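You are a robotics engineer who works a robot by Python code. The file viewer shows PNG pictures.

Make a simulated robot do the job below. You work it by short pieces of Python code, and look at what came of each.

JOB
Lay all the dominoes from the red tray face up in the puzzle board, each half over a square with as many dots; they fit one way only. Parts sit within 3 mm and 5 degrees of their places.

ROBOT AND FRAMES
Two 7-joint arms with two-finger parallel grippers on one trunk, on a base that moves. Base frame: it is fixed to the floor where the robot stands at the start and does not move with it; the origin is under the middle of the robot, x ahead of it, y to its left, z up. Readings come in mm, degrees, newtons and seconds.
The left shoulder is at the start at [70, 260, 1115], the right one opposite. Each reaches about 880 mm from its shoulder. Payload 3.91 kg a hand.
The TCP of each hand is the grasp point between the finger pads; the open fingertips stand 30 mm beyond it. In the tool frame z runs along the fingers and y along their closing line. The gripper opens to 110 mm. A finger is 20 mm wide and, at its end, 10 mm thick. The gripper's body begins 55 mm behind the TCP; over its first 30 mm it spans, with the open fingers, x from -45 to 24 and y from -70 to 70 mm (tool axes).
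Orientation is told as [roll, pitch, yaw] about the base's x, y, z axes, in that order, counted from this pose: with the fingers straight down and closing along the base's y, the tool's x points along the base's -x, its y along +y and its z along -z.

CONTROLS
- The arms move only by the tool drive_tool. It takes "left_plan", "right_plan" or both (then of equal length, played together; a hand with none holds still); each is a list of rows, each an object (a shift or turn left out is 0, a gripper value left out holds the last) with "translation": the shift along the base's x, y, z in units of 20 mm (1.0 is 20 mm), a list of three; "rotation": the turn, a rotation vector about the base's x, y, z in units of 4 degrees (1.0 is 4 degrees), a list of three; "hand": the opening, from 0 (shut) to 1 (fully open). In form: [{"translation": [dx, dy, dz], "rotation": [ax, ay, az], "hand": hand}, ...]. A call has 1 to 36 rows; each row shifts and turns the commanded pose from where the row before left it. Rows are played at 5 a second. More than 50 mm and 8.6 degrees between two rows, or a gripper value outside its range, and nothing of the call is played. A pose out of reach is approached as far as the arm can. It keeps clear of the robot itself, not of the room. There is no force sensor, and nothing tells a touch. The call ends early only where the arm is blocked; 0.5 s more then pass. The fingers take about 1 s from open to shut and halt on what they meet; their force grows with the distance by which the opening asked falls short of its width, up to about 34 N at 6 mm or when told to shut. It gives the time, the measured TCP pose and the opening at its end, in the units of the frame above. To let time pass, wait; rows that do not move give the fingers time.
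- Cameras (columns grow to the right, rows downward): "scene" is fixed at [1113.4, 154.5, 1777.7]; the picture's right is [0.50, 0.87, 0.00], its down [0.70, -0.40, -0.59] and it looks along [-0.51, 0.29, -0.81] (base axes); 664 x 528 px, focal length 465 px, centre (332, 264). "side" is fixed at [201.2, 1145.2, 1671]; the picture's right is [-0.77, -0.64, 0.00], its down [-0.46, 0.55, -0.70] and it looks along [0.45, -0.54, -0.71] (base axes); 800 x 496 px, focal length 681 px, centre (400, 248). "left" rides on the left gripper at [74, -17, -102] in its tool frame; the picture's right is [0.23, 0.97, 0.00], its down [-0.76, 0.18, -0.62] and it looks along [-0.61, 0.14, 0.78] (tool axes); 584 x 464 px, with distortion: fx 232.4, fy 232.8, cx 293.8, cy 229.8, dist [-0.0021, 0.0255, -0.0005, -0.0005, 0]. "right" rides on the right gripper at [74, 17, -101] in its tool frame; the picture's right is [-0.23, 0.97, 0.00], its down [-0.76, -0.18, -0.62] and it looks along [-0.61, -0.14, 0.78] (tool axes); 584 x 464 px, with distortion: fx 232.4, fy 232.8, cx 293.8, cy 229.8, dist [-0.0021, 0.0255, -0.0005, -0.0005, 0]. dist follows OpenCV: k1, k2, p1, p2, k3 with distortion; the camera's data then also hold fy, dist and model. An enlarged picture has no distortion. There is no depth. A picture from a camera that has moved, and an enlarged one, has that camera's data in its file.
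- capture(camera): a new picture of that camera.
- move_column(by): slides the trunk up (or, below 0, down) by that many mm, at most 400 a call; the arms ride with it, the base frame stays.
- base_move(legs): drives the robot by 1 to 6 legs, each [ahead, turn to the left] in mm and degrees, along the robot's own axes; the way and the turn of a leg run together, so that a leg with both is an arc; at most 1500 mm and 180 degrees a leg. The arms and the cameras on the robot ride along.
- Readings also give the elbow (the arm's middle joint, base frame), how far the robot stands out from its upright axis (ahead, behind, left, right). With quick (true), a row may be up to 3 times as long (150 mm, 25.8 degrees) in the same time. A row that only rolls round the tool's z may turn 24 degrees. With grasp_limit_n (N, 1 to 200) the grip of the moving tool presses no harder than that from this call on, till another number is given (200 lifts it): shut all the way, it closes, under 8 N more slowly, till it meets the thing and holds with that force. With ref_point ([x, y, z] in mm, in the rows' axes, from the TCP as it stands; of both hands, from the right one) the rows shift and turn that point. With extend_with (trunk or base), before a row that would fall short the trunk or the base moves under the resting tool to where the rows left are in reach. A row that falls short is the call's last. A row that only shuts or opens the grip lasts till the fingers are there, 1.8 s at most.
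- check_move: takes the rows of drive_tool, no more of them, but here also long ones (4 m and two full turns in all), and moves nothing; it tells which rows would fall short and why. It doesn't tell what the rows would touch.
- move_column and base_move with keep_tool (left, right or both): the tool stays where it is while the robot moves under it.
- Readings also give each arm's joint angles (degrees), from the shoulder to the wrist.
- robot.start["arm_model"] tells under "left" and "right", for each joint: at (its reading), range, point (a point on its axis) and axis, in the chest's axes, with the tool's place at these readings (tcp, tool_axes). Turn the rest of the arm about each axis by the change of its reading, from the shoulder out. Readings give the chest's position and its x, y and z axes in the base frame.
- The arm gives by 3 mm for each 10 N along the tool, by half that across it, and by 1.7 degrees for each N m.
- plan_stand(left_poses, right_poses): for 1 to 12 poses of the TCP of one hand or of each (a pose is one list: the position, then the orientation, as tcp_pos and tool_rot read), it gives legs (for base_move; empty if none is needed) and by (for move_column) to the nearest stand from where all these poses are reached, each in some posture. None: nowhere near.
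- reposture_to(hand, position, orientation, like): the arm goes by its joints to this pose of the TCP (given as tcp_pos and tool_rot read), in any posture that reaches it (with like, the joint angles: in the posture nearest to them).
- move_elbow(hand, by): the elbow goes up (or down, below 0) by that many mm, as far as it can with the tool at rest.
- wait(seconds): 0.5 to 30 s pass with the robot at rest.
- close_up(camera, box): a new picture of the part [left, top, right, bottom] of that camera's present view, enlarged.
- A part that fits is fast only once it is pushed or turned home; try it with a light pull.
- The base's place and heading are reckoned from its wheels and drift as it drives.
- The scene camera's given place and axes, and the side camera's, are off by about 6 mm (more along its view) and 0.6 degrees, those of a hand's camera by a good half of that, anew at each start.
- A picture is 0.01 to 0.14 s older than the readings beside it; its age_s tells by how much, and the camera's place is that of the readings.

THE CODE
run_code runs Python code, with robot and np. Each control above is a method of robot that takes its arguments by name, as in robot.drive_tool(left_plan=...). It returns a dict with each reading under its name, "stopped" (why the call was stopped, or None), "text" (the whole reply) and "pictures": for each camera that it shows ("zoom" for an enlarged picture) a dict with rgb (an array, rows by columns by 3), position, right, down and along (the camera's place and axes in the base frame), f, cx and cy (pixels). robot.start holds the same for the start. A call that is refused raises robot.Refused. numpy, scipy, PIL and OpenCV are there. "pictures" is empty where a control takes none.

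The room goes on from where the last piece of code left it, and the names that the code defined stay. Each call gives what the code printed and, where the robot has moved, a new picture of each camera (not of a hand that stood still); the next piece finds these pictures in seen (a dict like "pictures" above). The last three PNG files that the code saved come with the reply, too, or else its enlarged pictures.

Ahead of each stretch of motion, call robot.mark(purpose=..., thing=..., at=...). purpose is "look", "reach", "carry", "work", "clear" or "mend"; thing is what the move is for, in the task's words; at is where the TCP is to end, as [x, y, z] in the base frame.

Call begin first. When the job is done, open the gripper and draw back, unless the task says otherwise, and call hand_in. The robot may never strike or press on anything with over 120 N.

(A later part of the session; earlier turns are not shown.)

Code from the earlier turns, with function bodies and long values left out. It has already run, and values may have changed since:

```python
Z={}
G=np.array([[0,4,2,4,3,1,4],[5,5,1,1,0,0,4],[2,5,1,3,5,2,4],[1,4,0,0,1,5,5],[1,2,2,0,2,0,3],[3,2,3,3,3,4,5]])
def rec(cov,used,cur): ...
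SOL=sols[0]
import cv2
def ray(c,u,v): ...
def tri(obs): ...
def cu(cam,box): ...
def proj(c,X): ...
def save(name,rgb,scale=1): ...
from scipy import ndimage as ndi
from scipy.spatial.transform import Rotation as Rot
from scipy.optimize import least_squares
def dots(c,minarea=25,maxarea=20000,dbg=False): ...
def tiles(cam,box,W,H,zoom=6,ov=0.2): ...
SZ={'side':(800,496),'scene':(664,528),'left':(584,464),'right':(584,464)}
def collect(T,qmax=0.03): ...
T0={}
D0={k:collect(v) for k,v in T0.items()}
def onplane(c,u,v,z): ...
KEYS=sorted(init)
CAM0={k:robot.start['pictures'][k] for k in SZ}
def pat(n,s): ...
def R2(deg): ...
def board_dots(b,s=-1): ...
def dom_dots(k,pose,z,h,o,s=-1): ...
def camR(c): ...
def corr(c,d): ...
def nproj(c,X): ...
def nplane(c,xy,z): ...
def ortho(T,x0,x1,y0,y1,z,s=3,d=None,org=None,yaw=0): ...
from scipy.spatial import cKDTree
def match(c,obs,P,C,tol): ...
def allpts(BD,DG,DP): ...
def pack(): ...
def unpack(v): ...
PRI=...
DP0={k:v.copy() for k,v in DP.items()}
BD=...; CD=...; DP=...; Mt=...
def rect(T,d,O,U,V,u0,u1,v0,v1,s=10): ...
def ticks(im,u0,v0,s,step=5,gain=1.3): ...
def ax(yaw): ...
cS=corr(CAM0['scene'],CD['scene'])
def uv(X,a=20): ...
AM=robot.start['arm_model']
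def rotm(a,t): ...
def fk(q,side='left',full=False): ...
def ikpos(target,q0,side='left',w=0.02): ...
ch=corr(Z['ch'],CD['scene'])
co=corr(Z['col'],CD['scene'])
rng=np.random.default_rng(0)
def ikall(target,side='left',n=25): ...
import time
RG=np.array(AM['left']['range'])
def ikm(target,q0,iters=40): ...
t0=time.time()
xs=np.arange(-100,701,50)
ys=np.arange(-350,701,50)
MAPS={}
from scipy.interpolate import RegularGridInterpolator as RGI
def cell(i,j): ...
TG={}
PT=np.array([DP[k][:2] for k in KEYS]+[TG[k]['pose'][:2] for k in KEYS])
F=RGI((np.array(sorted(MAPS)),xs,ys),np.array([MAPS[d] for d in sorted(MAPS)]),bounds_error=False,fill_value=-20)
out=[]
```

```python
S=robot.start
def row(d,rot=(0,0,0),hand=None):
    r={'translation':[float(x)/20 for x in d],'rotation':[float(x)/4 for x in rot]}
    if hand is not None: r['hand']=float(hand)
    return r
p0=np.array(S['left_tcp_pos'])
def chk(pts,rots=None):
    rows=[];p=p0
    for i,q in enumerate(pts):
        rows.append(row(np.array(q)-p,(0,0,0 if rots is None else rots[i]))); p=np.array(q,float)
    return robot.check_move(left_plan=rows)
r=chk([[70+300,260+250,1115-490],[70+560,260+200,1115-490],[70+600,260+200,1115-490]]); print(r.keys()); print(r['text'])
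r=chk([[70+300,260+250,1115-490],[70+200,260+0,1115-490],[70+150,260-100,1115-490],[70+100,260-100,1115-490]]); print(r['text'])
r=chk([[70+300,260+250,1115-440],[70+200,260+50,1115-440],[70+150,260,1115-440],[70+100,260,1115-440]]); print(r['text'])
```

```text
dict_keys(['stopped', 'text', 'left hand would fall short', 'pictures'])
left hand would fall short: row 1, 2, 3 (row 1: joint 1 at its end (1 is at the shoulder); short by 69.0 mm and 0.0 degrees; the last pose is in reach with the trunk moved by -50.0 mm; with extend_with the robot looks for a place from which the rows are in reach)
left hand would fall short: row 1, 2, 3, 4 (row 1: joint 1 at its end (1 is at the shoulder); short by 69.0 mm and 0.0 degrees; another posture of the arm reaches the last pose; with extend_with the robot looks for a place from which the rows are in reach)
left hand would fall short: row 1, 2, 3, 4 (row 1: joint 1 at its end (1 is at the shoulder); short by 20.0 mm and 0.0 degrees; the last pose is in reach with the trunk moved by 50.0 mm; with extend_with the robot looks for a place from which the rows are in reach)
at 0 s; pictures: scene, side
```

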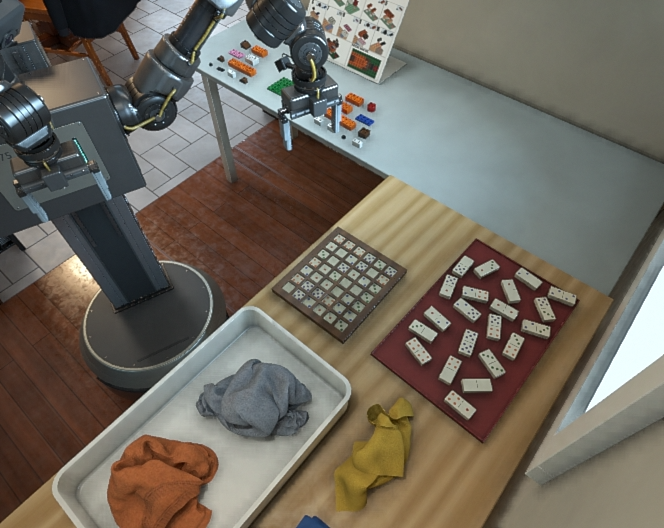

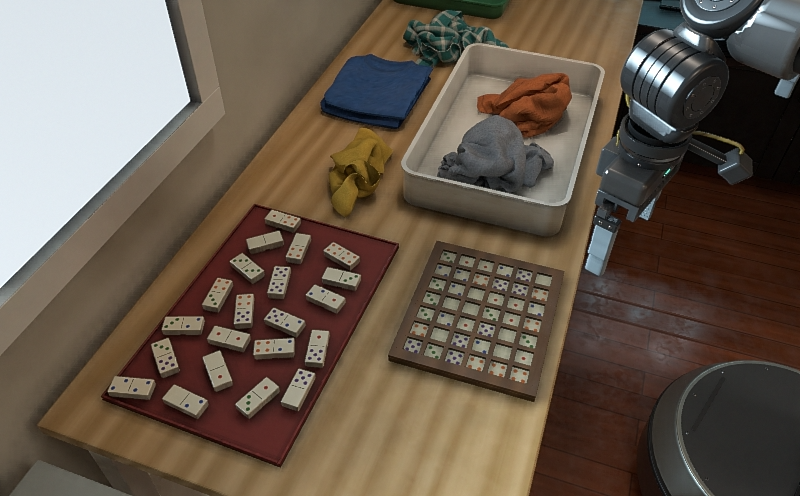

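```python
cand=[];sc=[]
for H in (1275,1315,1355,1395):
    for u in range(200,521,20):
        for v in range(-40,520,20):
            if np.hypot(u-650,v-645)<284+30+50: continue
            pos=R2(20)@[u,v]
            for hd in range(-60,31,5):
                colc=(np.array([[-45,125],[-45,-125],[-200,125],[-200,-125]])@R2(hd-20).T)+[u,v]
                cl=550-colc[:,0].max()
                if cl<90 or colc[:,1].max()>620: continue
                L=(PT-pos)@R2(hd); S=L-[70,260]
                r=np.hypot(np.linalg.norm(S[:21],axis=1),H-826-190)
                dch=np.hypot(np.maximum(L[21:,0]-150,0),np.maximum(np.abs(L[21:,1])-180,0))
                dch=np.hypot(dch,max(0,H-167-(865+200)))
                m=np.minimum(F(np.c_[np.full(21,836-H),S[21:]]),F(np.c_[np.full(21,865-H),S[21:]]))
                s_=np.minimum.reduce([m,(688-r)/2,(dch-50)/3])
                cand.append((H,u,v,hd,round(cl)));sc.append(s_)
sc=np.array(sc);print(sc.shape)
o=np.argsort(-sc.min(1))[:5]
for i in o: print(cand[i],sc[i].min().round(1))
for thr in (10,13,16,18,20,22):
    ok=sc>=thr; bits=(ok*(1<<np.arange(21))).sum(1); ub=np.unique(bits); full=(1<<21)-1
    prs=[(a,b) for a in ub for b in ub[(ub|a)==full] if a<b]
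    best=[]
    for a,b in prs[:3000]:
        ia=np.where(bits==a)[0]; ib=np.where(bits==b)[0]
        A=np.array([cand[i] for i in ia]);B=np.array([cand[i] for i in ib])
        d=np.linalg.norm(A[:,None,1:3]-B[None,:,1:3],axis=2)+3*np.abs(A[:,None,3]-B[None,:,3])+np.abs(A[:,None,0]-B[None,:,0])
        i,j=np.unravel_index(d.argmin(),d.shape); best.append((d.min(),ia[i],ib[j]))
    best.sort()
    print(thr,len(prs),ok.sum(1).max())
    for d,i,j in best[:3]: print('   ',cand[i],cand[j],[TG[k]['name'] for k,s_ in zip(KEYS,sc[i]) if s_<thr],[TG[k]['name'] for k,s_ in zip(KEYS,sc[j]) if s_<thr])
```

```text
(20620, 21)
(1395, 360, 380, -35, 113) 9.5
(1395, 380, 340, -25, 113) 9.1
(1395, 380, 380, -30, 103) 9.0
(1395, 380, 360, -30, 103) 8.8
(1395, 360, 380, -40, 104) 8.7
10 2631 20
    (1395, 380, 360, -30, 103) (1395, 380, 360, -25, 113) ['G'] ['D']
    (1395, 380, 360, -30, 103) (1395, 360, 360, -30, 123) ['G'] ['D', 'P']
    (1395, 400, 320, -20, 104) (1395, 380, 320, -20, 124) ['F', 'G'] ['D', 'P']
13 232 19
    (1395, 380, 360, -30, 103) (1395, 360, 380, -30, 123) ['F', 'G'] ['N', 'D', 'P']
    (1395, 380, 360, -30, 103) (1395, 360, 360, -25, 133) ['F', 'G'] ['N', 'D', 'P', 'S']
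    (1395, 380, 360, -30, 103) (1395, 340, 360, -30, 143) ['F', 'G'] ['N', 'D', 'P', 'S', 'R']
16 20 17
    (1395, 380, 380, -35, 93) (1395, 340, 380, -25, 153) ['F', 'E', 'K', 'G'] ['N', 'D', 'P', 'S', 'T', 'U', 'R']
    (1395, 380, 380, -35, 93) (1395, 360, 380, -15, 155) ['F', 'E', 'K', 'G'] ['N', 'M', 'D', 'P', 'S', 'T', 'U', 'R']
    (1395, 380, 380, -35, 93) (1395, 360, 400, -15, 155) ['F', 'E', 'K', 'G'] ['N', 'M', 'A', 'D', 'P', 'S', 'T', 'U', 'R']
18 0 15
20 0 11
22 0 9
at 0 s; pictures: none, as the robot has not moved
```

```python
from collections import defaultdict
grp=defaultdict(list)
for c,s_ in zip(cand,sc): grp[c[1:]].append(s_)
res_=sorted([(np.max(v,0).min(),np.max(v,0).mean(),k) for k,v in grp.items()],reverse=True)[:8]
for r in res_: print(r)
def report(u,v,hd,H):
    pos=R2(20)@[u,v]; L=(PT-pos)@R2(hd); S=L-[70,260]
    print('stand',pos,hd,H)
    for n,k in enumerate(KEYS):
        qa,ma=ikm(np.r_[L[n],826-H],np.array([50,60,-80,70,-51,-4,0.])); qb,mb=ikm(np.r_[L[21+n],865-H],np.array([65,65,-109,110,-51,-4,0.]))
        print(TG[k]['name'],k,L[n].round(0),round(np.hypot(np.linalg.norm(S[n]),H-1016)),qa[:6].round(0),round(ma),'|',L[21+n].round(0),qb[:6].round(0),round(mb))
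report(370,370,-30,1385)
# tray corners (rim top)
stc=corr(Z['side_tray'],CD['side']); ctc=corr(Z['scene_tray'],CD['scene'])
TC=[]
for a,b in (((409,16),(347,503)),((664,87),(76,297)),((454,474),(329,20)),((137,355),(577,168))):
    X,e=tri([(stc,*a),(ctc,*b)]); TC.append(X); print(X,e)
print('wall',uv(onplane(cS,664,165,740)),uv(onplane(cS,410,60,740)),'sheet',uv(onplane(cS,380,85,740)))
```

```text
(np.float64(12.820226441384072), np.float64(20.293933501274232), (340, 380, -35, 133))
(np.float64(12.506778882302342), np.float64(20.50115734772714), (360, 380, -30, 123))
(np.float64(12.257817313072785), np.float64(20.661608900843202), (360, 380, -25, 133))
(np.float64(12.204507274447883), np.float64(20.05940834668124), (320, 380, -40, 144))
(np.float64(12.132463554392809), np.float64(19.46803754019531), (360, 340, -25, 133))
(np.float64(11.93256133436577), np.float64(19.475428573151742), (340, 340, -30, 143))
(np.float64(11.80922760720995), np.float64(18.651009064601926), (400, 360, -15, 115))
(np.float64(11.659671081283543), np.float64(20.295799975349638), (380, 380, -25, 113))
stand [221.14 474.23] -30 1385
N (0, 0) [548. 501.] 650 [  63.   35. -107.   35.  -52.   12.] 32 | [288. 222.] [  64.   31. -120.  120.  -60.  -40.] 24
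F (0, 1) [301. 624.] 568 [ 38.  73. -89.  77. -39.  -3.] 45 | [170. 186.] [  58.   13. -134.  129.  -70.  -56.] 13
Q (0, 2) [264. 678.] 590 [ 31.  76. -86.  70. -35.   4.] 49 | [259. 268.] [  59.   41. -118.  123.  -58.  -45.] 21
E (0, 3) [415. 391.] 522 [  59.   50. -105.   89.  -50.  -19.] 34 | [197. 165.] [  61.   11. -131.  126.  -68.  -51.] 16
M (0, 4) [513. 441.] 604 [  63.   41. -106.   61.  -51.   -2.] 33 | [317. 177.] [  67.   23. -121.  114.  -60.  -35.] 24
A (0, 5) [226. 516.] 476 [ 23.  77. -82. 103. -33. -23.] 41 | [302.  78.] [  68.    5. -123.  108.  -63.  -32.] 21
L (1, 1) [356. 596.] 575 [ 47.  67. -95.  74. -43.  -4.] 41 | [367. 157.] [  69.   20. -119.  105.  -59.  -28.] 25
C (1, 2) [382. 429.] 512 [  55.   57. -102.   92.  -48.  -20.] 36 | [250. 121.] [  65.    8. -127.  119.  -65.  -41.] 19
I (1, 3) [233. 576.] 513 [ 22.  79. -81.  94. -32. -14.] 50 | [269. 172.] [  65.   20. -124.  120.  -63.  -41.] 21
D (1, 4) [592. 450.] 667 [  63.   19. -125.   16.  -48.   30.] 14 | [223. 143.] [  63.   10. -129.  123.  -67.  -45.] 17
J (1, 5) [289. 469.] 477 [ 40.  69. -93. 102. -42. -25.] 42 | [240. 217.] [  61.   29. -124.  125.  -62.  -48.] 19
P (2, 2) [316. 749.] 660 [ 43.  62. -98.  34. -40.  25.] 32 | [338. 203.] [  67.   28. -119.  112.  -59.  -33.] 25
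S (2, 3) [408. 660.] 641 [  53.   57. -101.   45.  -45.   13.] 39 | [386. 208.] [  69.   28. -117.  105.  -58.  -27.] 26
K (2, 4) [312. 533.] 519 [ 41.  70. -92.  91. -41. -15.] 43 | [190. 237.] [  56.   31. -126.  130.  -64.  -56.] 14
H (2, 5) [357. 505.] 528 [ 49.  64. -97.  88. -45. -15.] 39 | [322. 129.] [  68.   14. -122.  110.  -61.  -32.] 23
T (3, 3) [497. 538.] 629 [  61.   46. -105.   50.  -50.    6.] 34 | [334. 251.] [  65.   37. -117.  114.  -58.  -34.] 26
U (3, 4) [454. 596.] 630 [  58.   53. -102.   51.  -48.    8.] 36 | [281. 294.] [  59.   47. -114.  121.  -56.  -41.] 23
R (3, 5) [354. 696.] 638 [ 48.  64. -97.  48. -42.  14.] 42 | [230. 313.] [  52.   53. -112.  126.  -54.  -48.] 18
G (4, 4) [467. 374.] 554 [  63.   43. -107.   79.  -51.  -13.] 33 | [144. 208.] [  55.   14. -137.  132.  -73.  -61.] 10
B (4, 5) [404. 562.] 582 [ 54.  61. -99.  71. -46.  -4.] 38 | [276. 100.] [  67.    7. -125.  114.  -64.  -36.] 20
O (5, 5) [445. 493.] 575 [  59.   53. -103.   73.  -48.   -7.] 36 | [211. 263.] [  55.   40. -120.  128.  -60.  -53.] 16
[1039.43  566.64  789.94] [0.6, 0.6]
[759.43 469.52 784.76] [0.3, 0.3]
[614.21 905.69 787.8 ] [0.7, 0.7]
[ 897.51 1000.5   788.28] [0.2, 0.2]
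wall [1190. 1353.] [ 200. 1331.] sheet [ 211. 1112.]
at 0 s; pictures: none, as the robot has not moved
```

```python
R0=np.diag([-1.,1,-1])
def toolR(rot): return Rot.from_euler('xyz',rot,degrees=True).as_matrix()@R0
Rt=toolR(S0['left_tool_rot']) if 'S0' in globals() else toolR(robot.start['left_tool_rot']); pt=np.array(robot.start['left_tcp_pos'])
print('cam in tool',Rt.T@(CAM0['left']['position']-pt)); print(Rt.T@camR(CAM0['left']))
def overlay(c,d,lines,scale=2):
    im=cv2.resize(c['rgb'],None,fx=scale,fy=scale,interpolation=cv2.INTER_CUBIC); cc=corr(c,d)
    for L in lines:
        p=proj(cc,np.array(L))*scale-0.5
        cv2.polylines(im,[(p*16).astype(np.int32)],False,(255,0,0),1,cv2.LINE_AA,4)
    return im
def fingers(pt,Rt,op):
    Ls=[]
    for sg in (-1,1):
        Ls.append([pt+Rt@[x,sg*op/2,z] for x,z in ((10,-20),(10,30),(-10,30),(-10,-20))])
        Ls.append([pt+Rt@[x,sg*(op/2+t),30] for x,t in ((10,0),(10,10),(-10,10),(-10,0))])
    return Ls
Ls=fingers(pt,Rt,110.1)
g1=cu('left',[150,150,247,227]); g2=cu('left',[345,190,442,267]); g3=cu('side',[560,180,693,285]); g4=cu('scene',[265,85,365,160])
save('a.png',np.hstack([overlay(g,np.zeros(6),Ls,1.5)[:690] for g in (g1,g2)]))
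save('b.png',overlay(g3,CD['side'],Ls)); save('c.png',overlay(g4,CD['scene'],Ls))
```

```text
cam in tool [  74.17  -18.31 -100.97]
[[ 0.23 -0.76 -0.61]
 [ 0.97  0.18  0.14]
 [-0.   -0.62  0.78]]
at 0 s; pictures: a.png, b.png, c.png
```

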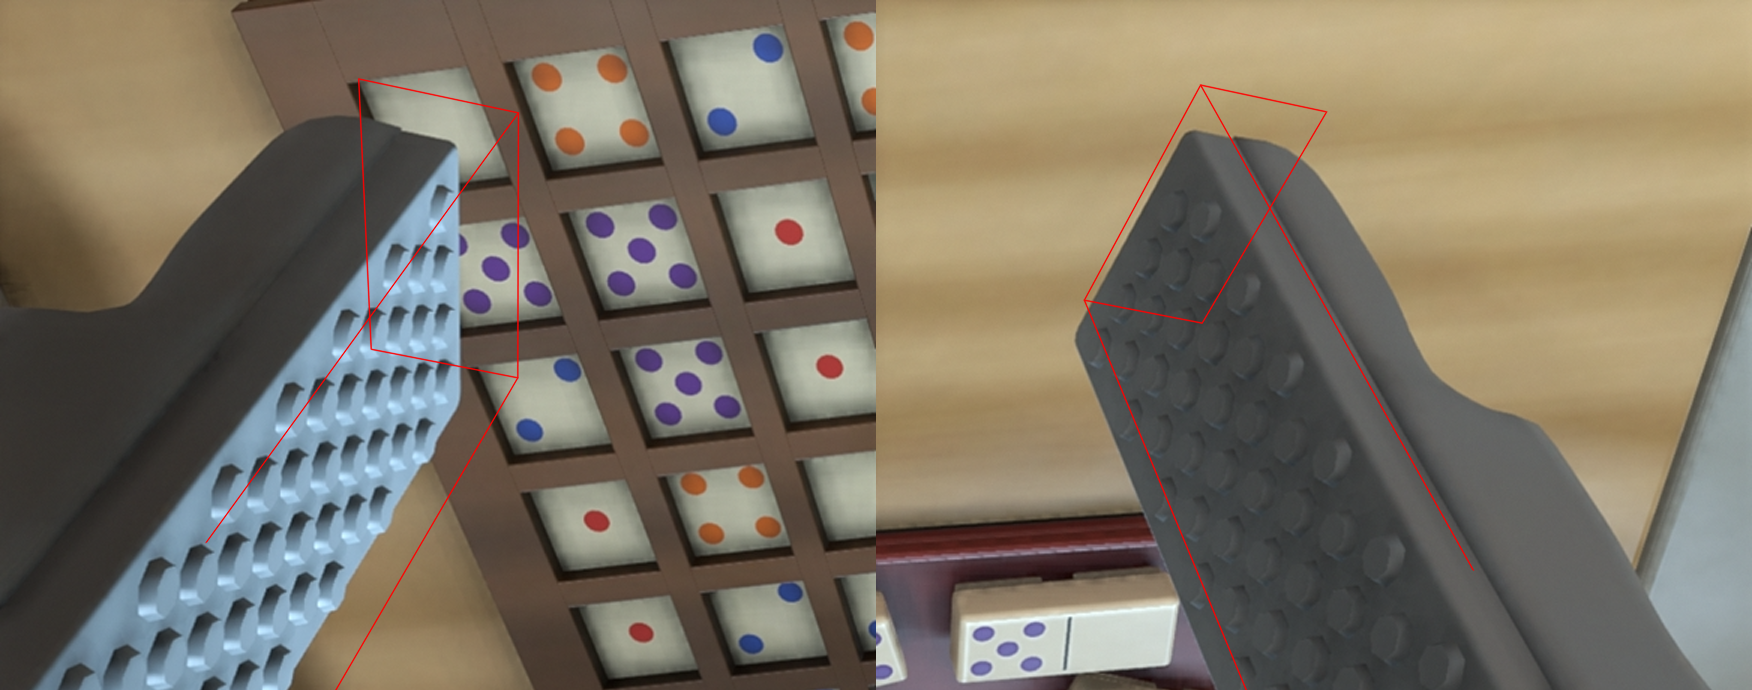

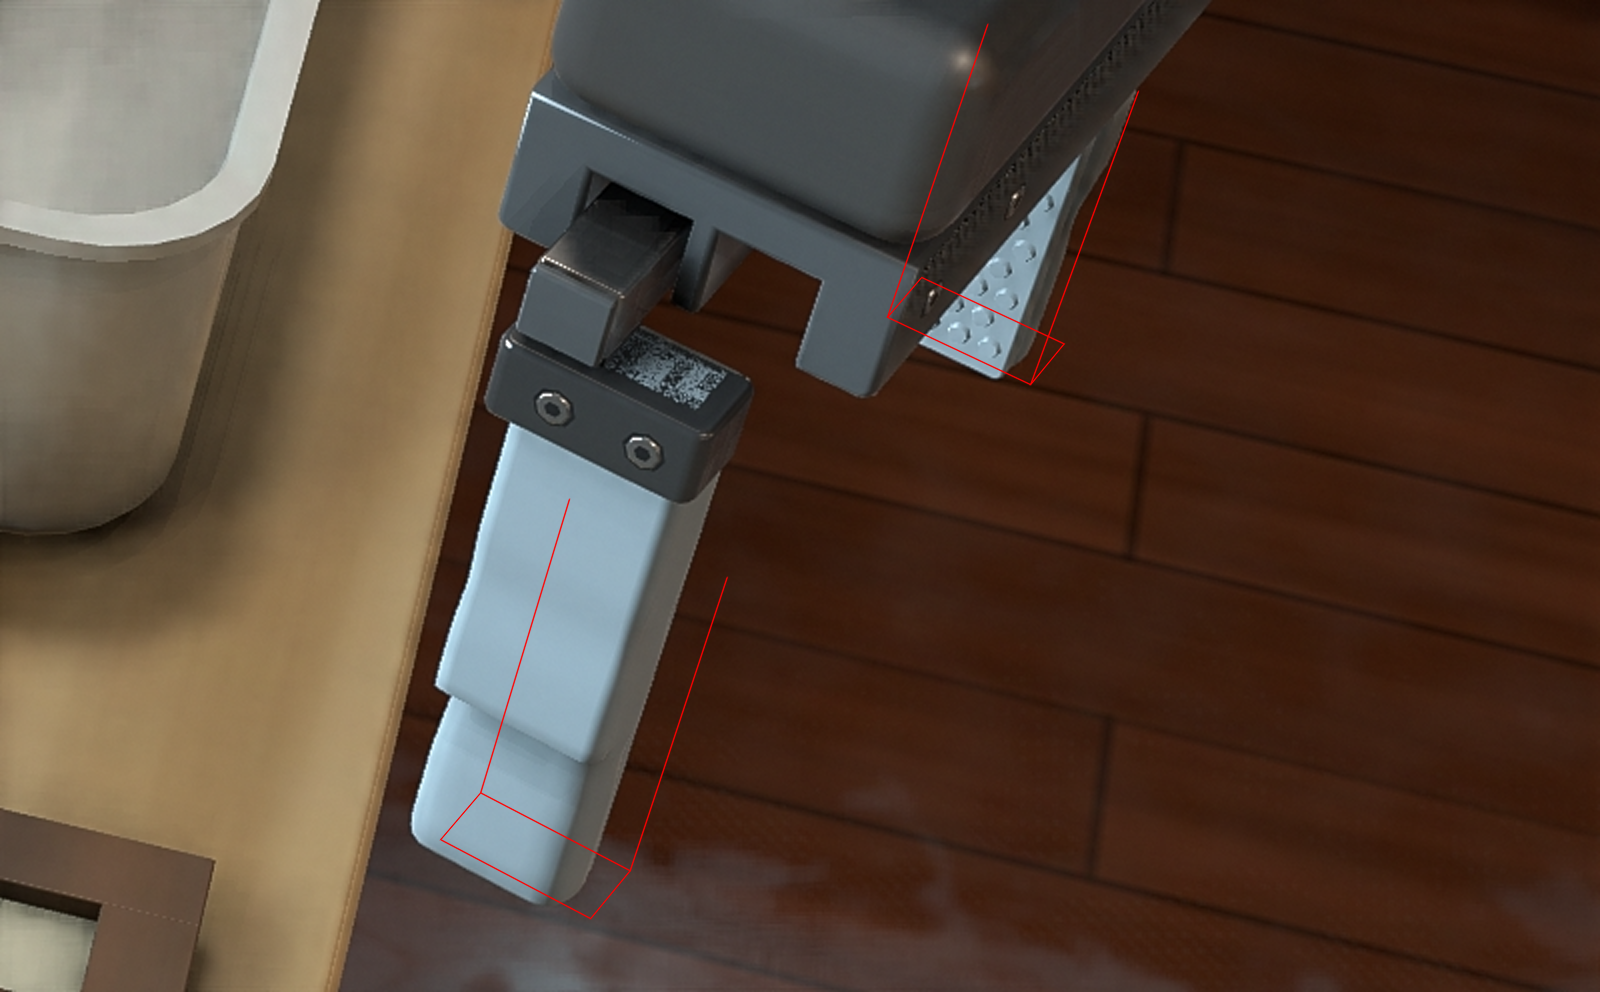

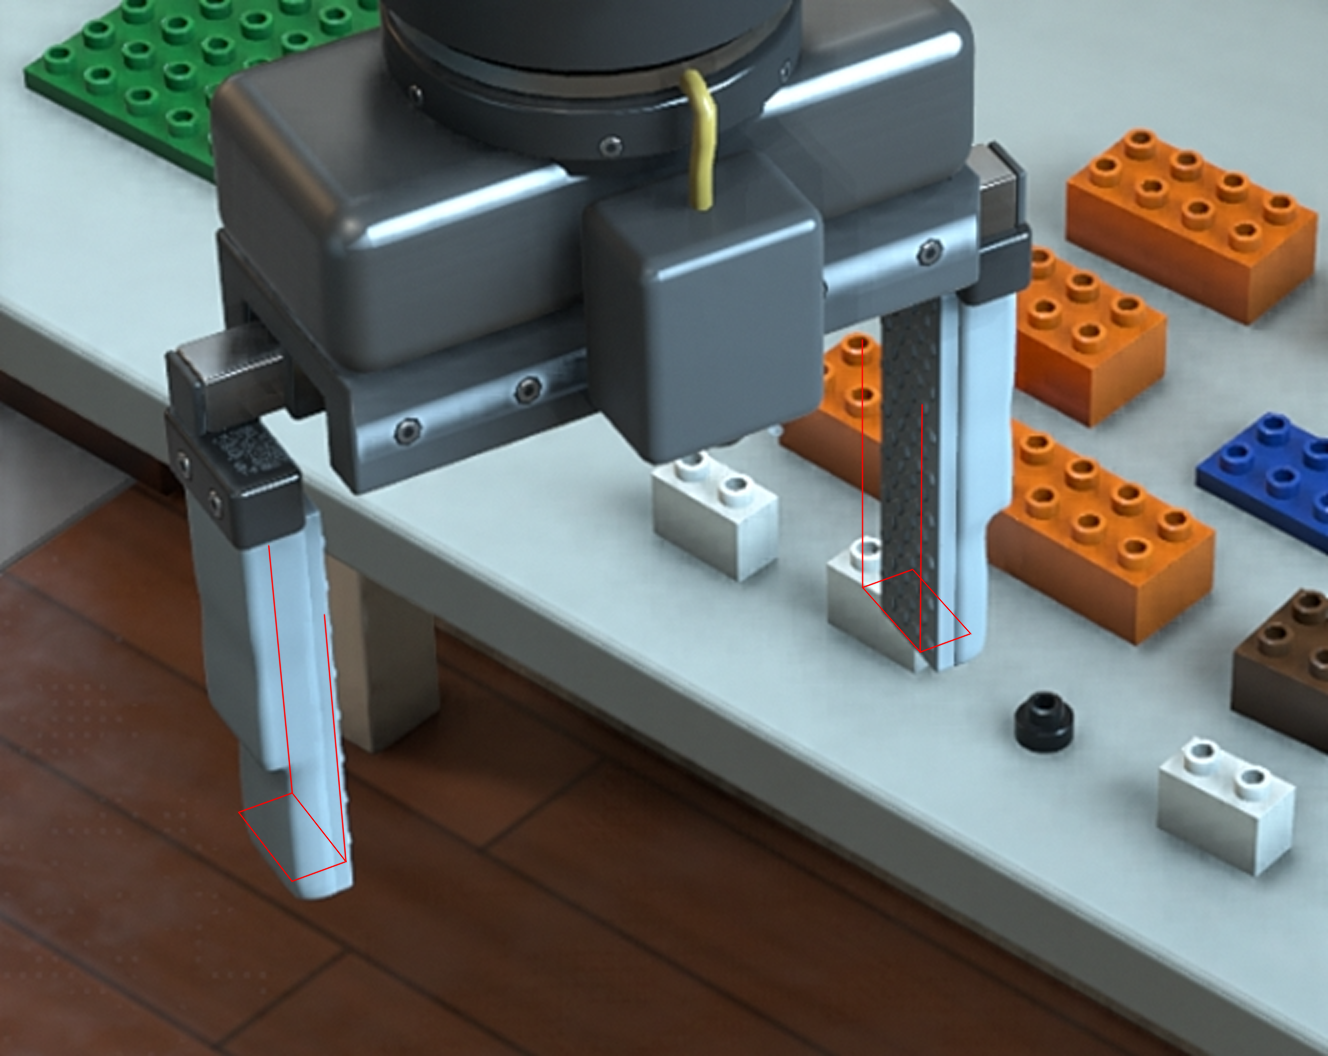

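```python
def nn(c,u,v,sc): return np.array([(u/sc-c['cx'])/c['f'],(v/sc-c['cy'])/c['f']])
FO=[('left',nn(g1,458.5,147,1.5),(10,-1)),('left',nn(g1,459.5,406,1.5),(-10,-1)),('left',nn(g2,1193-876,128,1.5),(10,1)),('left',nn(g2,1073-876,338,1.5),(-10,1)),
    ('side',nn(g3,1000,380,2),(10,-1)),('scene',nn(g4,936,671,2),(-10,1)),('scene',nn(g4,882,607,2),(10,1)),('scene',nn(g4,353,886,2),(-10,-1))]
FL=[(nn(g1,18,690,1.5),(10,-1)),(nn(g2,1222-876,690,1.5),(-10,1))]
RCN=Rt.T@camR(CAM0['left']); PCN=np.array([74,-17,-102.])
def handcam(p,R,mt):
    Rc=RCN@Rot.from_rotvec(np.radians(mt[3:])).as_matrix(); Rw=R@Rc
    return dict(position=p+R@(PCN+mt[:3]),right=Rw[:,0],down=Rw[:,1],along=Rw[:,2])
def res2(v,ret=False):
    b,g,dp,cd=unpack(v); ex=v[96:]; P,C=allpts(b,g,dp); r=[];rr={}
    p=pt+ex[:3]; R=Rot.from_rotvec(np.radians(ex[3:6])).as_matrix()@Rt
    cams={nm:corr(CAM0[nm],cd[nm]) for nm in SZ}; cams['left']=handcam(p,R,cd['left'])
    for nm in SZ:
        oi,idx=Mt[nm]; xy,z=nproj(cams[nm],P[idx]); e=(xy-D0[nm][oi,:2])*z[:,None]; rr[nm]=e
        r+=[e.ravel()/0.08,cd[nm]/(PRI[nm] if nm!='left' else np.r_[2.5,2.5,2.5,.3,.3,.3])]
    fe=[]
    for nm,o,(x,sg) in FO:
        xy,z=nproj(cams[nm],p+R@[x*ex[7]/10,sg*(55.05+ex[6]),ex[8]]); e=(xy[0]-o)*z[0]; fe.append(e); r.append(e/(0.12 if nm=='left' else 0.35))
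    for o,(x,sg) in FL:
        xy,z=nproj(cams['left'],[p+R@[x*ex[7]/10,sg*(55.05+ex[6]),zz] for zz in (30,-10)]); d=xy[1]-xy[0]; d/=np.linalg.norm(d); w=o-xy[0]
        e=(d[0]*w[1]-d[1]*w[0])*z[1]; fe.append([e,0]); r.append([e/0.15])
    r+=[ex[:3]/0.6,ex[3:6]/0.1,[(ex[6]-0.6)/0.4,(ex[7]-10)/0.3,(ex[8]-30)/0.3,(b[4]-34)/0.05]]
    r+=[(dp[k]-DP0[k])/[10,10,10] for k in KEYS]
    return (rr,np.array(fe)) if ret else np.concatenate(r)
v0=np.r_[pack(),np.zeros(6),0.6,10,30]; v0[72+12:72+18]=0
s=least_squares(res2,v0,max_nfev=40); rr,fe=res2(s.x,True)
print({nm:np.sqrt((e**2).mean()).round(3) for nm,e in rr.items()}); print(fe.T)
b,g,dp,cd=unpack(s.x); print(b,g,cd,s.x[96:])
sd=np.sqrt(np.diag(np.linalg.inv(s.jac.T@s.jac))); print(sd[:9],sd[84:90],sd[96:])
```

```text
{'side': np.float64(0.022), 'scene': np.float64(0.027), 'left': np.float64(0.043), 'right': np.float64(0.036)}
[[-0.15 -0.05 -0.15  0.23 -0.03  0.05 -0.39 -0.09  0.4  -0.11]
 [-0.24 -0.   -0.05  0.08 -0.1  -0.04  0.08 -0.    0.    0.  ]]
[546.31 510.85  20.72 793.44  34.03   7.34] [803.34  17.02   7.21] {'side': array([-1.76, -0.47, -1.56, -0.07,  0.5 ,  0.15]), 'scene': array([ 5.38, -5.18, -1.12, -0.16, -0.07, -0.19]), 'left': array([ 0.08,  0.57,  4.14,  0.52,  0.18, -0.1 ]), 'right': array([-1.02, -1.66, -7.55, -0.2 , -0.08, -0.11])} [ 0.8   0.06 -0.26  0.13 -0.08  0.04  0.82  9.78 30.01]
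[0.59 0.59 0.08 0.77 0.04 0.01 0.77 0.02 0.01] [0.23 0.24 0.38 0.08 0.08 0.05] [0.55 0.55 0.58 0.07 0.09 0.08 0.11 0.06 0.29]
at 0 s; pictures: none, as the robot has not moved
```

```python
BD,DG,DP,CD=[x.copy() if hasattr(x,'copy') else x for x in unpack(s.x.copy())]; MT=CD['left'].copy()
ZTOP=DG[0]; ZLAT=BD[3]+4.85
def rectc(T,cam,O,U,V,u0,u1,v0,v1,s=10):
    us=np.arange(u0,u1,1/s)+0.5/s; vs=np.arange(v0,v1,1/s)+0.5/s
    A,B=np.meshgrid(us,vs); P=np.array(O)+A.ravel()[:,None]*U+B.ravel()[:,None]*V
    xy,_=nproj(cam,P); xy=xy.reshape(A.shape+(2,))
    out=np.zeros(A.shape+(3,),np.uint8); best=np.full(A.shape,-1.0)
    for c in T:
        uv=(xy*c['f']+[c['cx'],c['cy']]).astype(np.float32); H,W=c['rgb'].shape[:2]
        m=np.minimum(np.minimum(uv[...,0],W-uv[...,0]),np.minimum(uv[...,1],H-uv[...,1]))
        w=(m>best)&(m>0)
        if not w.any(): continue
        im=cv2.remap(c['rgb'],uv[...,0]-0.5,uv[...,1]-0.5,cv2.INTER_CUBIC)
        out[w]=im[w]; best[w]=m[w]
    return out,A,B
def divider(T,cam,O,U,V,win=5.5):
    """returns world points of the two ends of the centre line (on the plane O,U,V), and its length"""
    im,A,B=rectc(T,cam,O,U,V,-win,win,-16,16,10); g=im.astype(np.float32).mean(2)
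    g=cv2.GaussianBlur(g,(0,0),1.0)
    cl=cv2.morphologyEx(g,cv2.MORPH_CLOSE,np.ones((1,25),np.uint8)); d=(cl-g)/(cl+5)
    m=(d>0.28)&(cl>0.55*np.median(g[100:220]))
    lab,n=ndi.label(m)
    if n==0: return None
    m=lab==np.argmax(np.bincount(lab[m]))
    rows=np.where(m.any(1))[0]
    if len(rows)<60: return None
    w=d*ndi.binary_dilation(m,iterations=4); pr=w.sum(1); ref=np.median(pr[rows])
    rr=rows[8:-8]; uc=(w[rr]*A[rr]).sum(1)/pr[rr]; co=np.polyfit(B[rr,0],uc,1)
    fr=np.clip(pr/ref,0,1); mid=int(rows.mean()); fr[rr]=1
    v1=B[mid,0]-0.05+fr[mid:].sum()*0.1; v0=B[mid,0]-0.05-fr[:mid].sum()*0.1
    return np.array([O+np.polyval(co,v)*U+v*V for v in (v0,v1)]),v1-v0
FIX={n:corr(CAM0[n],CD[n]) for n in ('side','scene')}
for k in KEYS:
    o=[]
    for n in FIX:
        pose=DP[k].copy()
        for it in range(3):
            U,V=ax(pose[2]); r=divider(T0[n],FIX[n],np.r_[pose[:2],ZTOP],U,V,win=9 if k==(0,0) else 5.5)
            if r is None: break
            E,L=r; dv=E[1]-E[0]; pose=np.r_[E.mean(0)[:2],pose[2]+((np.degrees(np.arctan2(dv[1],dv[0]))-90-pose[2]+180)%360-180)]
        o.append(pose)
        print(k,n,(pose-DP[k]).round(2),None if r is None else round(L,2),end=' | ')
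    print()
    if k in ((0,0),(0,1)): DP[k]=np.mean(o,0)
```

```text
(0, 0) side [-6.69 -6.76 -2.44] 21.98 | (0, 0) scene [-6.63 -6.8  -2.51] 21.9 | 
(0, 1) side [-0.19 -0.39 -1.38] 21.92 | (0, 1) scene [-0.16 -0.45 -1.39] 21.86 | 
(0, 2) side [-0.04  0.02 -0.02] 21.98 | (0, 2) scene [ 0.03 -0.05  0.02] 21.88 | 
(0, 3) side [-0.04  0.06  0.05] 22.0 | (0, 3) scene [ 0.02 -0.02 -0.01] 21.93 | 
(0, 4) side [0.02 0.06 0.02] 21.91 | (0, 4) scene [0.04 0.   0.01] 21.89 | 
(0, 5) side [-0.01  0.03 -0.02] 21.94 | (0, 5) scene [ 0.06 -0.04 -0.02] 21.87 | 
(1, 1) side [-0.02  0.02  0.02] 21.98 | (1, 1) scene [ 0.03 -0.09  0.01] 21.86 | 
(1, 2) side [-0.02  0.    0.03] 21.97 | (1, 2) scene [ 0.01 -0.02 -0.02] 22.01 | 
(1, 3) side [-0.04  0.01  0.01] 21.93 | (1, 3) scene [ 0.02 -0.05  0.  ] 21.91 | 
(1, 4) side [-0.03  0.01 -0.02] 22.04 | (1, 4) scene [ 0.   -0.01  0.01] 21.92 | 
(1, 5) side [-0.02  0.03  0.  ] 21.95 | (1, 5) scene [-0.01 -0.05  0.02] 21.82 | 
(2, 2) side [-0.05  0.03  0.01] 21.93 | (2, 2) scene [ 0.03 -0.09 -0.03] 21.79 | 
(2, 3) side [-0.05  0.01 -0.02] 21.94 | (2, 3) scene [ 0.04 -0.06 -0.02] 21.79 | 
(2, 4) side [-0.04  0.03  0.03] 21.98 | (2, 4) scene [-0.02 -0.01  0.01] 21.76 | 
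(2, 5) side [-0.03  0.05 -0.01] 22.01 | (2, 5) scene [-0.01 -0.01 -0.01] 21.9 | 
(3, 3) side [-0.04  0.03  0.05] 21.96 | (3, 3) scene [ 0.   -0.   -0.05] 21.88 | 
(3, 4) side [-0.03  0.03  0.04] 21.96 | (3, 4) scene [-0.02 -0.04 -0.02] 21.95 | 
(3, 5) side [-0.03  0.02 -0.01] 21.92 | (3, 5) scene [-0.01 -0.03  0.01] 21.91 | 
(4, 4) side [-0.04  0.06 -0.01] 21.96 | (4, 4) scene [ 0.01 -0.    0.02] 21.85 | 
(4, 5) side [-0.04  0.02  0.02] 21.95 | (4, 5) scene [ 0.04 -0.01  0.  ] 21.95 | 
(5, 5) side [-0.02  0.04  0.01] 21.91 | (5, 5) scene [ 0.04 -0.01 -0.04] 21.84 |
at 0 s; pictures: none, as the robot has not moved
```

```python
def box(pose,x0,x1,y0,y1): return np.array([[x0,y0],[x1,y0],[x1,y1],[x0,y1]])@R2(pose[2]).T+pose[:2]
def pdist(A,B):
    sep=-1e9
    for P,Q in ((A,B),(B,A)):
        for i in range(4):
            e=P[(i+1)%4]-P[i]; n=np.array([e[1],-e[0]])/np.linalg.norm(e); sep=max(sep,((Q-P[i])@n).min())
    if sep<=0: return sep
    d=1e9
    for P,Q in ((A,B),(B,A)):
        for i in range(4):
            e=P[(i+1)%4]-P[i]; t=np.clip((Q-P[i])@e/(e@e),0,1); d=min(d,np.linalg.norm(Q-P[i]-t[:,None]*e,axis=1).min())
    return d
def fing(pose,e,op=36): return [box(pose,e-10,e+10,op/2,op/2+10.8),box(pose,e-10,e+10,-op/2-10.8,-op/2)]
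TG={}
for n,(a,b) in enumerate(SOL):
    if G[a]>G[b]: a,b=b,a
    A,B=cell(*a),cell(*b); TG[(int(G[a]),int(G[b]))]=dict(name=chr(65+n),cells=(a,b),pose=np.r_[(A+B)/2,np.degrees(np.arctan2(*(B-A)[1::-1]))])
NM={k:TG[k]['name'] for k in KEYS}; KEY={v:k for k,v in NM.items()}
ES=(0,-16,16)
CLT={(k,e):{j:min(pdist(f,box(DP[j],-31,31,-14,14)) for f in fing(DP[k],e)) for j in KEYS if j!=k} for k in KEYS for e in ES}
CLB={(k,e):{j:min(pdist(f,box(TG[j]['pose'],-31,31,-14,14)) for f in fing(TG[k]['pose'],e)) for j in KEYS if j!=k} for k in KEYS for e in ES}
for k in sorted(KEYS,key=NM.get):
    print(NM[k],k,'turn',round((TG[k]['pose'][2]-DP[k][2]+180)%360-180),[(e,{NM[j]:round(float(d),1) for j,d in CLT[k,e].items() if d<4},''.join(NM[j] for j,d in CLB[k,e].items() if d<2)) for e in ES])
```

```text
A (0, 5) turn 91 [(0, {'I': -2.0}, 'B'), (-16, {'I': -2.1}, 'B'), (16, {}, 'B')]
B (4, 5) turn -114 [(0, {}, 'AC'), (-16, {}, 'AC'), (16, {}, 'AC')]
C (1, 2) turn -170 [(0, {}, 'DB'), (-16, {}, 'DB'), (16, {'E': 2.2}, 'DB')]
D (1, 4) turn 4 [(0, {'N': 1.0}, 'EC'), (-16, {}, 'EC'), (16, {'N': 0.9}, 'EC')]
E (0, 3) turn -2 [(0, {'G': -1.7}, 'FD'), (-16, {'C': 3.1, 'G': 2.4}, 'FD'), (16, {'G': -0.3}, 'FD')]
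F (0, 1) turn 44 [(0, {}, 'EG'), (-16, {}, 'EG'), (16, {}, 'EG')]
G (4, 4) turn -162 [(0, {}, 'F'), (-16, {}, 'F'), (16, {'E': 0.9}, 'F')]
H (2, 5) turn 98 [(0, {}, 'MALB'), (-16, {'K': -0.9}, 'AL'), (16, {}, 'MB')]
I (1, 3) turn 21 [(0, {}, 'NMCD'), (-16, {'A': 0.6}, 'MC'), (16, {}, 'ND')]
J (1, 5) turn 77 [(0, {}, 'NIKO'), (-16, {}, 'NO'), (16, {}, 'IK')]
K (2, 4) turn 67 [(0, {}, 'FGO'), (-16, {'H': -0.9}, 'FO'), (16, {}, 'GO')]
L (1, 1) turn 178 [(0, {'F': -1.1, 'B': -4.0}, 'MP'), (-16, {'F': 2.7, 'B': 1.4}, 'M'), (16, {'B': -0.4}, 'P')]
M (0, 4) turn 173 [(0, {'N': 1.8}, 'IPH'), (-16, {'N': 1.8}, 'IP'), (16, {}, 'PH')]
N (0, 0) turn 140 [(0, {}, 'QMJP'), (-16, {}, 'MJ'), (16, {}, 'QP')]
O (5, 5) turn -14 [(0, {}, 'QKR'), (-16, {'T': 0.9}, 'QK'), (16, {}, 'KR')]
P (2, 2) turn -103 [(0, {}, 'MST'), (-16, {}, 'MS'), (16, {}, 'MT')]
Q (0, 2) turn 97 [(0, {}, 'JUO'), (-16, {}, 'UO'), (16, {}, 'JU')]
R (3, 5) turn -136 [(0, {}, 'QU'), (-16, {}, 'Q'), (16, {}, 'U')]
S (2, 3) turn -109 [(0, {}, 'LP'), (-16, {}, 'P'), (16, {'R': -0.3}, 'L')]
T (3, 3) turn -65 [(0, {}, 'NP'), (-16, {'N': 1.9}, 'P'), (16, {}, 'N')]
U (3, 4) turn 175 [(0, {}, 'Q'), (-16, {}, 'Q'), (16, {}, 'Q')]
at 0 s; pictures: none, as the robot has not moved
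```

```python
stand=R2(20)@[368,365]; HD=-29
dirn=np.degrees(np.arctan2(stand[1],stand[0])); dist=np.linalg.norm(stand); print(stand,dirn,dist)
robot.mark(purpose='reach',thing='dominoes in the red tray',at=[float(x) for x in np.r_[stand+R2(HD)@[360,539.5],1396]])
r=robot.move_column(by=265); print(r['text'])
r=robot.base_move(legs=[[0,float(dirn)],[float(dist),0],[0,float(HD-dirn)]]); print(r['text']); LAST=r
```

```text
[220.97 468.85] 64.76550289385956 518.3136116290985
time: 3.8
left_tcp_pos: [358.9, 538.7, 1395.1]
left_tool_rot: [-0.2, 0.0, -0.1]
left_opening: 110.1
left_joint angles: [-1.5, 135.2, 6.2, 104.2, -79.9, 44.4, 111.4]
left_elbow: [108.3, 525.3, 1646.6]
right_tcp_pos: [314.9, 35.6, 1395.2]
right_tool_rot: [0.1, 0.0, 0.1]
right_opening: 110.1
right_joint angles: [134.6, -2.3, -79.4, 108.3, -80.2, 44.4, -151.1]
right_elbow: [332.1, -215.4, 1648.4]
trunk travel left (down, up): [-890.0, 50.0]
robot x, y, heading: [-1.3, 0.1, -0.1]
stands out: [416.0, 284.0, 609.0, 323.0]
chest position: [-0.3, 0.3, 1379.1]
chest axes: [[1.0, 0.0, -0.0002], [0.0, 1.0, -0.0004], [0.0002, 0.0004, 1.0]]
time: 13.7
left_tcp_pos: [823.6, 758.1, 1396.2]
left_tool_rot: [0.0, 0.0, -29.1]
left_opening: 110.1
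left_joint angles: [-1.6, 135.2, 6.3, 104.1, -79.9, 44.5, 111.4]
left_elbow: [598.8, 870.6, 1650.2]
right_tcp_pos: [541.4, 341.7, 1395.2]
right_tool_rot: [0.1, 0.1, -29.0]
right_opening: 110.1
right_joint angles: [134.7, -2.3, -79.3, 108.2, -80.3, 44.5, -151.2]
right_elbow: [437.5, 110.5, 1650.1]
trunk travel left (down, up): [-889.0, 51.0]
robot x, y, heading: [246.1, 460.0, -29.2]
stands out: [415.0, 284.0, 609.0, 323.0]
chest position: [247.9, 461.4, 1379.1]
chest axes: [[0.8745, -0.485, 0.0], [0.485, 0.8745, -0.0005], [0.0002, 0.0004, 1.0]]
at 14 s; pictures: scene, right, left, side
```

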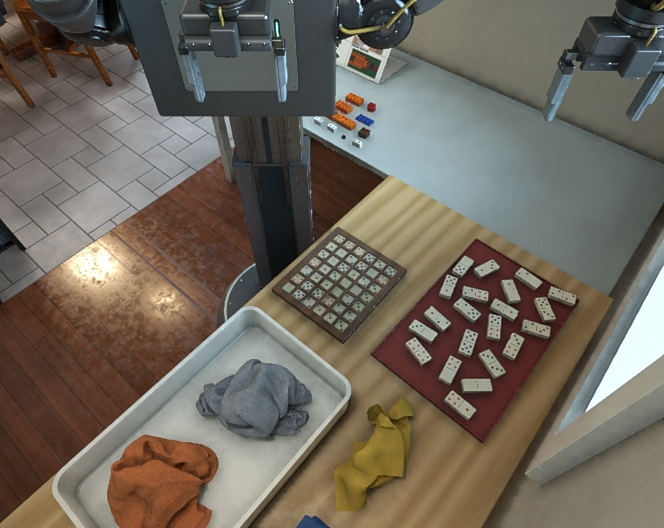

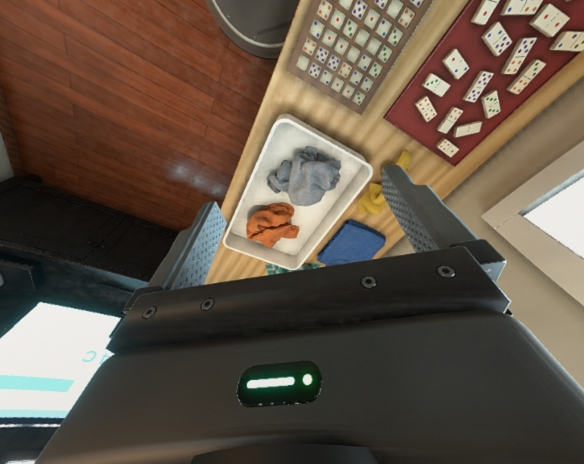

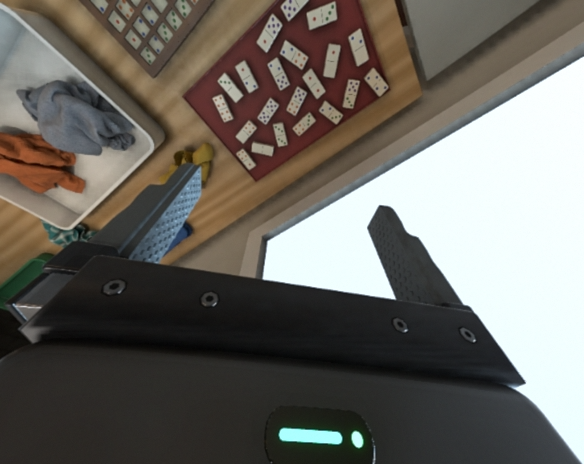

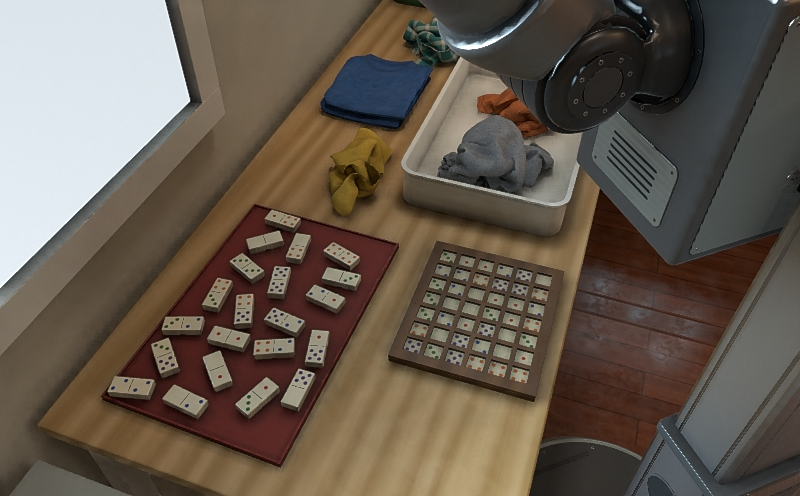

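```python
STATE={k:dict(where='tray',pose=DP[k].copy(),z=ZTOP) for k in KEYS}
def landmarks(skip=()):
    P,C=board_dots(BD); cov=set()
    for k in KEYS:
        if STATE[k]['where']=='board': cov|=set(TG[k]['cells'])
    keep=np.concatenate([[(i,j) not in cov]*G[i,j] for i in range(6) for j in range(7) if G[i,j]]).astype(bool)
    Ps=[P[keep]];Cs=[C[keep]]
    for k in KEYS:
        if k in skip or STATE[k]['where']=='hand': continue
        p,c=dom_dots(k,STATE[k]['pose'],STATE[k]['z'],DG[1],DG[2],s=1); Ps.append(p);Cs.append(c)
    return np.vstack(Ps),np.concatenate(Cs)
def pnp(obs,p0,R0_,P,C,tols=(5,3,1.2),search=0,sp=5.,sr=0.5):
    v=np.zeros(6)
    def pose(v): return p0+v[:3],Rot.from_rotvec(np.radians(v[3:])).as_matrix()@R0_
    if search:
        best=(0,)
        for dyaw in np.arange(-3,3.1,0.5):
            c=handcam(*pose(np.r_[0,0,0,0,0,dyaw]),MT); X=nplane(c,obs[:,:2],800)[:,:2]
            Dv=np.vstack([(P[C==cl,None,:2]-X[None,obs[:,2]==cl]).reshape(-1,2) for cl in range(1,6)]); Dv=Dv[np.abs(Dv).max(1)<search]
            t=cKDTree(Dv); n=np.array([len(x) for x in t.query_ball_point(Dv,2.5)])
            if n.max()>best[0]: best=(n.max(),Dv[t.query_ball_point(Dv[n.argmax()],2.5)].mean(0),dyaw)
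        v[:2]=best[1]; v[5]=best[2]
    for tol in tols:
        oi,idx=match(handcam(*pose(v),MT),obs,P,C,tol)
        def f(v,raw=False):
            xy,z=nproj(handcam(*pose(v),MT),P[idx]); e=((xy-obs[oi,:2])*z[:,None])
            if raw: return e
            e=e.ravel()/0.06
            return np.r_[np.sign(e)*np.sqrt(2*(np.sqrt(1+e*e)-1)),v[:3]/sp,v[3:]/sr]
        s=least_squares(f,v); v=s.x
    e=f(v,True); sd=np.sqrt(np.diag(np.linalg.inv(s.jac.T@s.jac)))
    return (*pose(v),dict(n=len(oi),rms=float(np.sqrt((e**2).mean())),sd=sd,v=v))
def eul(R): return Rot.from_matrix(R@R0).as_euler('xyz',degrees=True)
T=tiles('left',[60,0,400,175],584,464,zoom=4); obs=collect(T); print(len(obs))
pr,Rr=np.array(LAST['left_tcp_pos']),toolR(LAST['left_tool_rot'])
p,R,info=pnp(obs,pr,Rr,*landmarks(),search=45,sp=50,sr=3); print(p,eul(R),info); print(pr,LAST['left_tool_rot'])
save('a.png',T[1]['rgb'])
```

```text
103
[ 808.52  760.31 1395.98] [  0.    -0.07 -29.57] {'n': 103, 'rms': 0.020821043963657113, 'sd': array([0.14, 0.12, 0.03, 0.01, 0.01, 0.  ]), 'v': array([-15.08,   2.21,  -0.22,  -0.03,  -0.06,  -0.47])}
[ 823.6  758.1 1396.2] [0.0, 0.0, -29.1]
at 14 s; pictures: a.png
```

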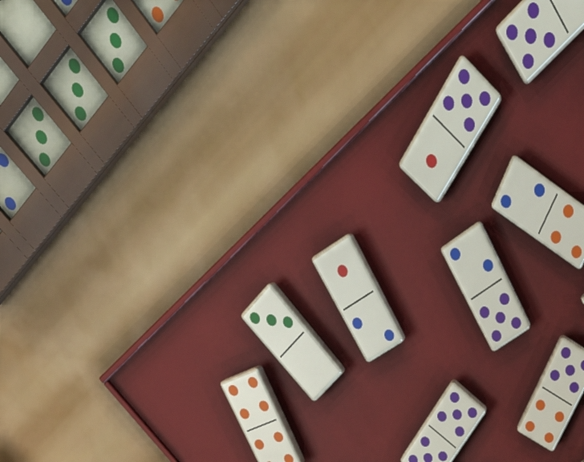

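```python
OY=info['v'][5]; OT=p-np.r_[R2(OY)@pr[:2],pr[2]]
def o2w(X): X=np.array(X,float); return np.r_[R2(OY)@X[:2],X[2]]+OT
def w2o(X): X=np.array(X,float)-OT; return np.r_[R2(-OY)@X[:2],X[2]]
CH=o2w([246.9,460.6,1379.5]); CHY=-29.1+OY; print(CH,CHY,uv(CH))
def w2c(X): X=np.array(X,float)-CH; return np.r_[R2(-CHY)@X[:2],X[2]]
def wrap(a): return (a+180)%360-180
def posture(X):
    q,m=ikm(w2c(X),np.array([55,55,-100,90,-51,-10,0.])); P,T=fk(q)
    return q,m,np.degrees(np.arctan2(-T[1,0],-T[0,0]))+CHY   # world yaw of the hand at joint 7 = 0
PK={k:posture(np.r_[DP[k][:2],829]) for k in KEYS}; PL={k:posture(np.r_[TG[k]['pose'][:2],850]) for k in KEYS}
q=PK[(1,5)][0].copy(); q[6]=10; T=fk(q)[1]; print('yaw per joint 7',np.degrees(np.arctan2(-T[1,0],-T[0,0]))+CHY-PK[(1,5)][2])
for k in sorted(KEYS,key=NM.get): print(NM[k],PK[k][0][:6].round(0),round(PK[k][1]),round(PK[k][2]),'|',PL[k][0][:6].round(0),round(PL[k][1]),round(PL[k][2]))
```

```text
[ 229.41  467.53 1379.28] -29.56788947292041 [375. 361.]
yaw per joint 7 9.999999999999972
A [ 21.  78. -82. 106. -32. -24.] 38 -132 | [  66.    4. -123.  108.  -64.  -34.] 20 137
B [ 54.  63. -99.  75. -46.  -5.] 38 -131 | [  64.    6. -125.  113.  -64.  -38.] 20 134
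C [  55.   58. -103.   96.  -49.  -21.] 35 -151 | [  63.    8. -127.  118.  -66.  -43.] 18 131
D [  65.   27. -110.   31.  -54.   13.] 29 -132 | [  60.    9. -129.  122.  -67.  -47.] 17 128
E [  60.   51. -106.   93.  -51.  -20.] 33 -157 | [  58.   11. -131.  125.  -69.  -52.] 15 124
F [ 37.  75. -89.  81. -39.  -4.] 45 -123 | [  55.   13. -134.  128.  -71.  -58.] 13 121
G [  64.   44. -108.   84.  -52.  -15.] 32 -157 | [  52.   14. -137.  130.  -73.  -63.] 10 117
H [ 50.  66. -97.  92. -45. -16.] 39 -139 | [  66.   14. -122.  110.  -62.  -34.] 22 146
I [ 21.  80. -81.  96. -31. -15.] 48 -127 | [  62.   19. -124.  119.  -63.  -43.] 21 143
J [ 40.  70. -93. 105. -42. -27.] 39 -143 | [  58.   29. -123.  124.  -62.  -50.] 20 149
K [ 41.  72. -92.  94. -41. -17.] 43 -135 | [  53.   31. -125.  129.  -64.  -58.] 15 147
L [ 47.  69. -95.  78. -43.  -5.] 41 -127 | [  67.   20. -119.  106.  -59.  -30.] 25 -203
M [  64.   44. -107.   67.  -51.   -4.] 33 -144 | [  65.   22. -121.  114.  -60.  -37.] 24 -208
N [  64.   39. -107.   46.  -52.    7.] 32 -133 | [  61.   31. -120.  119.  -60.  -43.] 24 -202
O [  59.   55. -103.   77.  -49.   -9.] 35 -140 | [  52.   40. -119.  127.  -59.  -55.] 17 -198
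P [ 43.  66. -96.  42. -40.  21.] 40 -106 | [  65.   28. -119.  112.  -59.  -35.] 25 -200
Q [ 29.  78. -85.  74. -35.   3.] 49 -116 | [  56.   41. -117.  123.  -58.  -47.] 21 -193
R [ 48.  67. -97.  54. -42.  11.] 42 -113 | [  48.   53. -110.  125.  -53.  -50.] 19 -179
S [  54.   61. -100.   52.  -45.   10.] 39 -117 | [  67.   28. -117.  105.  -58.  -29.] 26 -193
T [  62.   49. -105.   57.  -50.    3.] 34 -131 | [  63.   37. -116.  114.  -57.  -36.] 27 -191
U [  58.   56. -102.   57.  -48.    5.] 36 -124 | [  56.   47. -113.  120.  -56.  -43.] 24 -184
at 14 s; pictures: none, as the robot has not moved
```

```python
import random, math
ref=lambda a,c: c+wrap(a-c)
OPT={}
for k in KEYS:
    c0=ref(PK[k][2],-130); c1=ref(PL[k][2],-210); o=[]
    for n in range(-4,4):
        y0=DP[k][2]+180*n
        if abs(y0-c0)>135: continue
        per=180 if k[0]==k[1] else 360
        for m in range(-4,4):
            y1=y0+wrap(TG[k]['pose'][2]-DP[k][2])+per*m
            if abs(y1-c1)<=135 and abs(y1-y0)<215: o.append((y0,y1))
    OPT[k]=o
print({NM[k]:[tuple(int(round(x)) for x in y) for y in o] for k,o in OPT.items()})
PRE=[(j,k) for k in KEYS for j,d in CLT[k,0].items() if d<4]
BLK={k:[j for j,d in CLB[k,0].items() if d<2] for k in KEYS}
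DD={(a,b):np.linalg.norm(TG[a]['pose'][:2]-DP[b][:2]) for a in KEYS for b in KEYS}
def cost(order,ret=False):
    pos={k:i for i,k in enumerate(order)}
    c=100*sum(pos[a]>pos[b] for a,b in PRE); blocked=[k for k in order if any(pos[j]<pos[k] for j in BLK[k])]; c+=6*len(blocked)
    if order[1] in blocked: c+=10
    st=[(0,-29.6,[])]; prev=None
    for k in order:
        ns=[]
        for y0,y1 in OPT[k]:
            b=min((s[0]+(max(DD[prev,k]/45,abs(y0-s[1])/8)+abs(y0-s[1])/30 if prev else abs(y0-s[1])/30),i) for i,s in enumerate(st))
            ns.append((b[0]+max(DD[k,k]/45,abs(y1-y0)/8)+abs(y1-y0)/30,y1,st[b[1]][2]+[(y0,y1)] if ret else []))
        st=ns; prev=k
    b=min(st,key=lambda s:s[0])
    return (c+b[0],b[2],blocked) if ret else c+b[0]
best=(1e9,)
for trial in range(4):
    random.seed(trial); order=[KEY[c] for c in 'JKHIRUTSGECAFBLNDMOPQ']; cur=cost(order)
    for it in range(25000):
        Tm=3*(1-it/25000)+0.05; o=order[:]; i,j=random.randrange(21),random.randrange(21)
        if random.random()<0.5: o[i],o[j]=o[j],o[i]
        else: o.insert(j,o.pop(i))
        c=cost(o)
        if c<cur or random.random()<math.exp((cur-c)/Tm):
            order,cur=o,c
            if cur<best[0]: best=(cur,order[:])
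    print(best[0],''.join(NM[k] for k in best[1]))
ORDER=best[1]; _,YW,blocked=cost(ORDER,True); YAW=dict(zip(ORDER,YW))
for k in ORDER: print(NM[k],k,np.round(YAW[k]),'blocked' if k in blocked else '')
```

```text
{'N': [(-119, -159)], 'F': [(-204, -159)], 'Q': [(-167, -69)], 'E': [(-157, -159)], 'M': [(-62, -249)], 'A': [(-250, -159)], 'L': [(-157, -159)], 'C': [(-170, -339)], 'I': [], 'D': [(-163, -159)], 'J': [(-236, -159)], 'P': [(-146, -249), (-146, -69)], 'S': [(-140, -249)], 'K': [], 'H': [], 'T': [(-184, -249), (-184, -69), (-4, -69)], 'U': [(-244, -69), (-64, -249)], 'R': [(-24, -159)], 'G': [(-178, -339), (-178, -159)], 'B': [(-225, -339), (-45, -159)], 'O': [(-235, -249), (-235, -69), (-55, -249), (-55, -69)]}
Traceback (most recent call last):
  File "code27", line 34, in <module>
    random.seed(trial); order=[KEY[c] for c in 'JKHIRUTSGECAFBLNDMOPQ']; cur=cost(order)
                                                                             ~~~~^^^^^^^
  File "code27", line 27, in cost
    b=min((s[0]+(max(DD[prev,k]/45,abs(y0-s[1])/8)+abs(y0-s[1])/30 if prev else abs(y0-s[1])/30),i) for i,s in enumerate(st))
ValueError: min() iterable argument is empty
at 14 s; pictures: none, as the robot has not moved
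```

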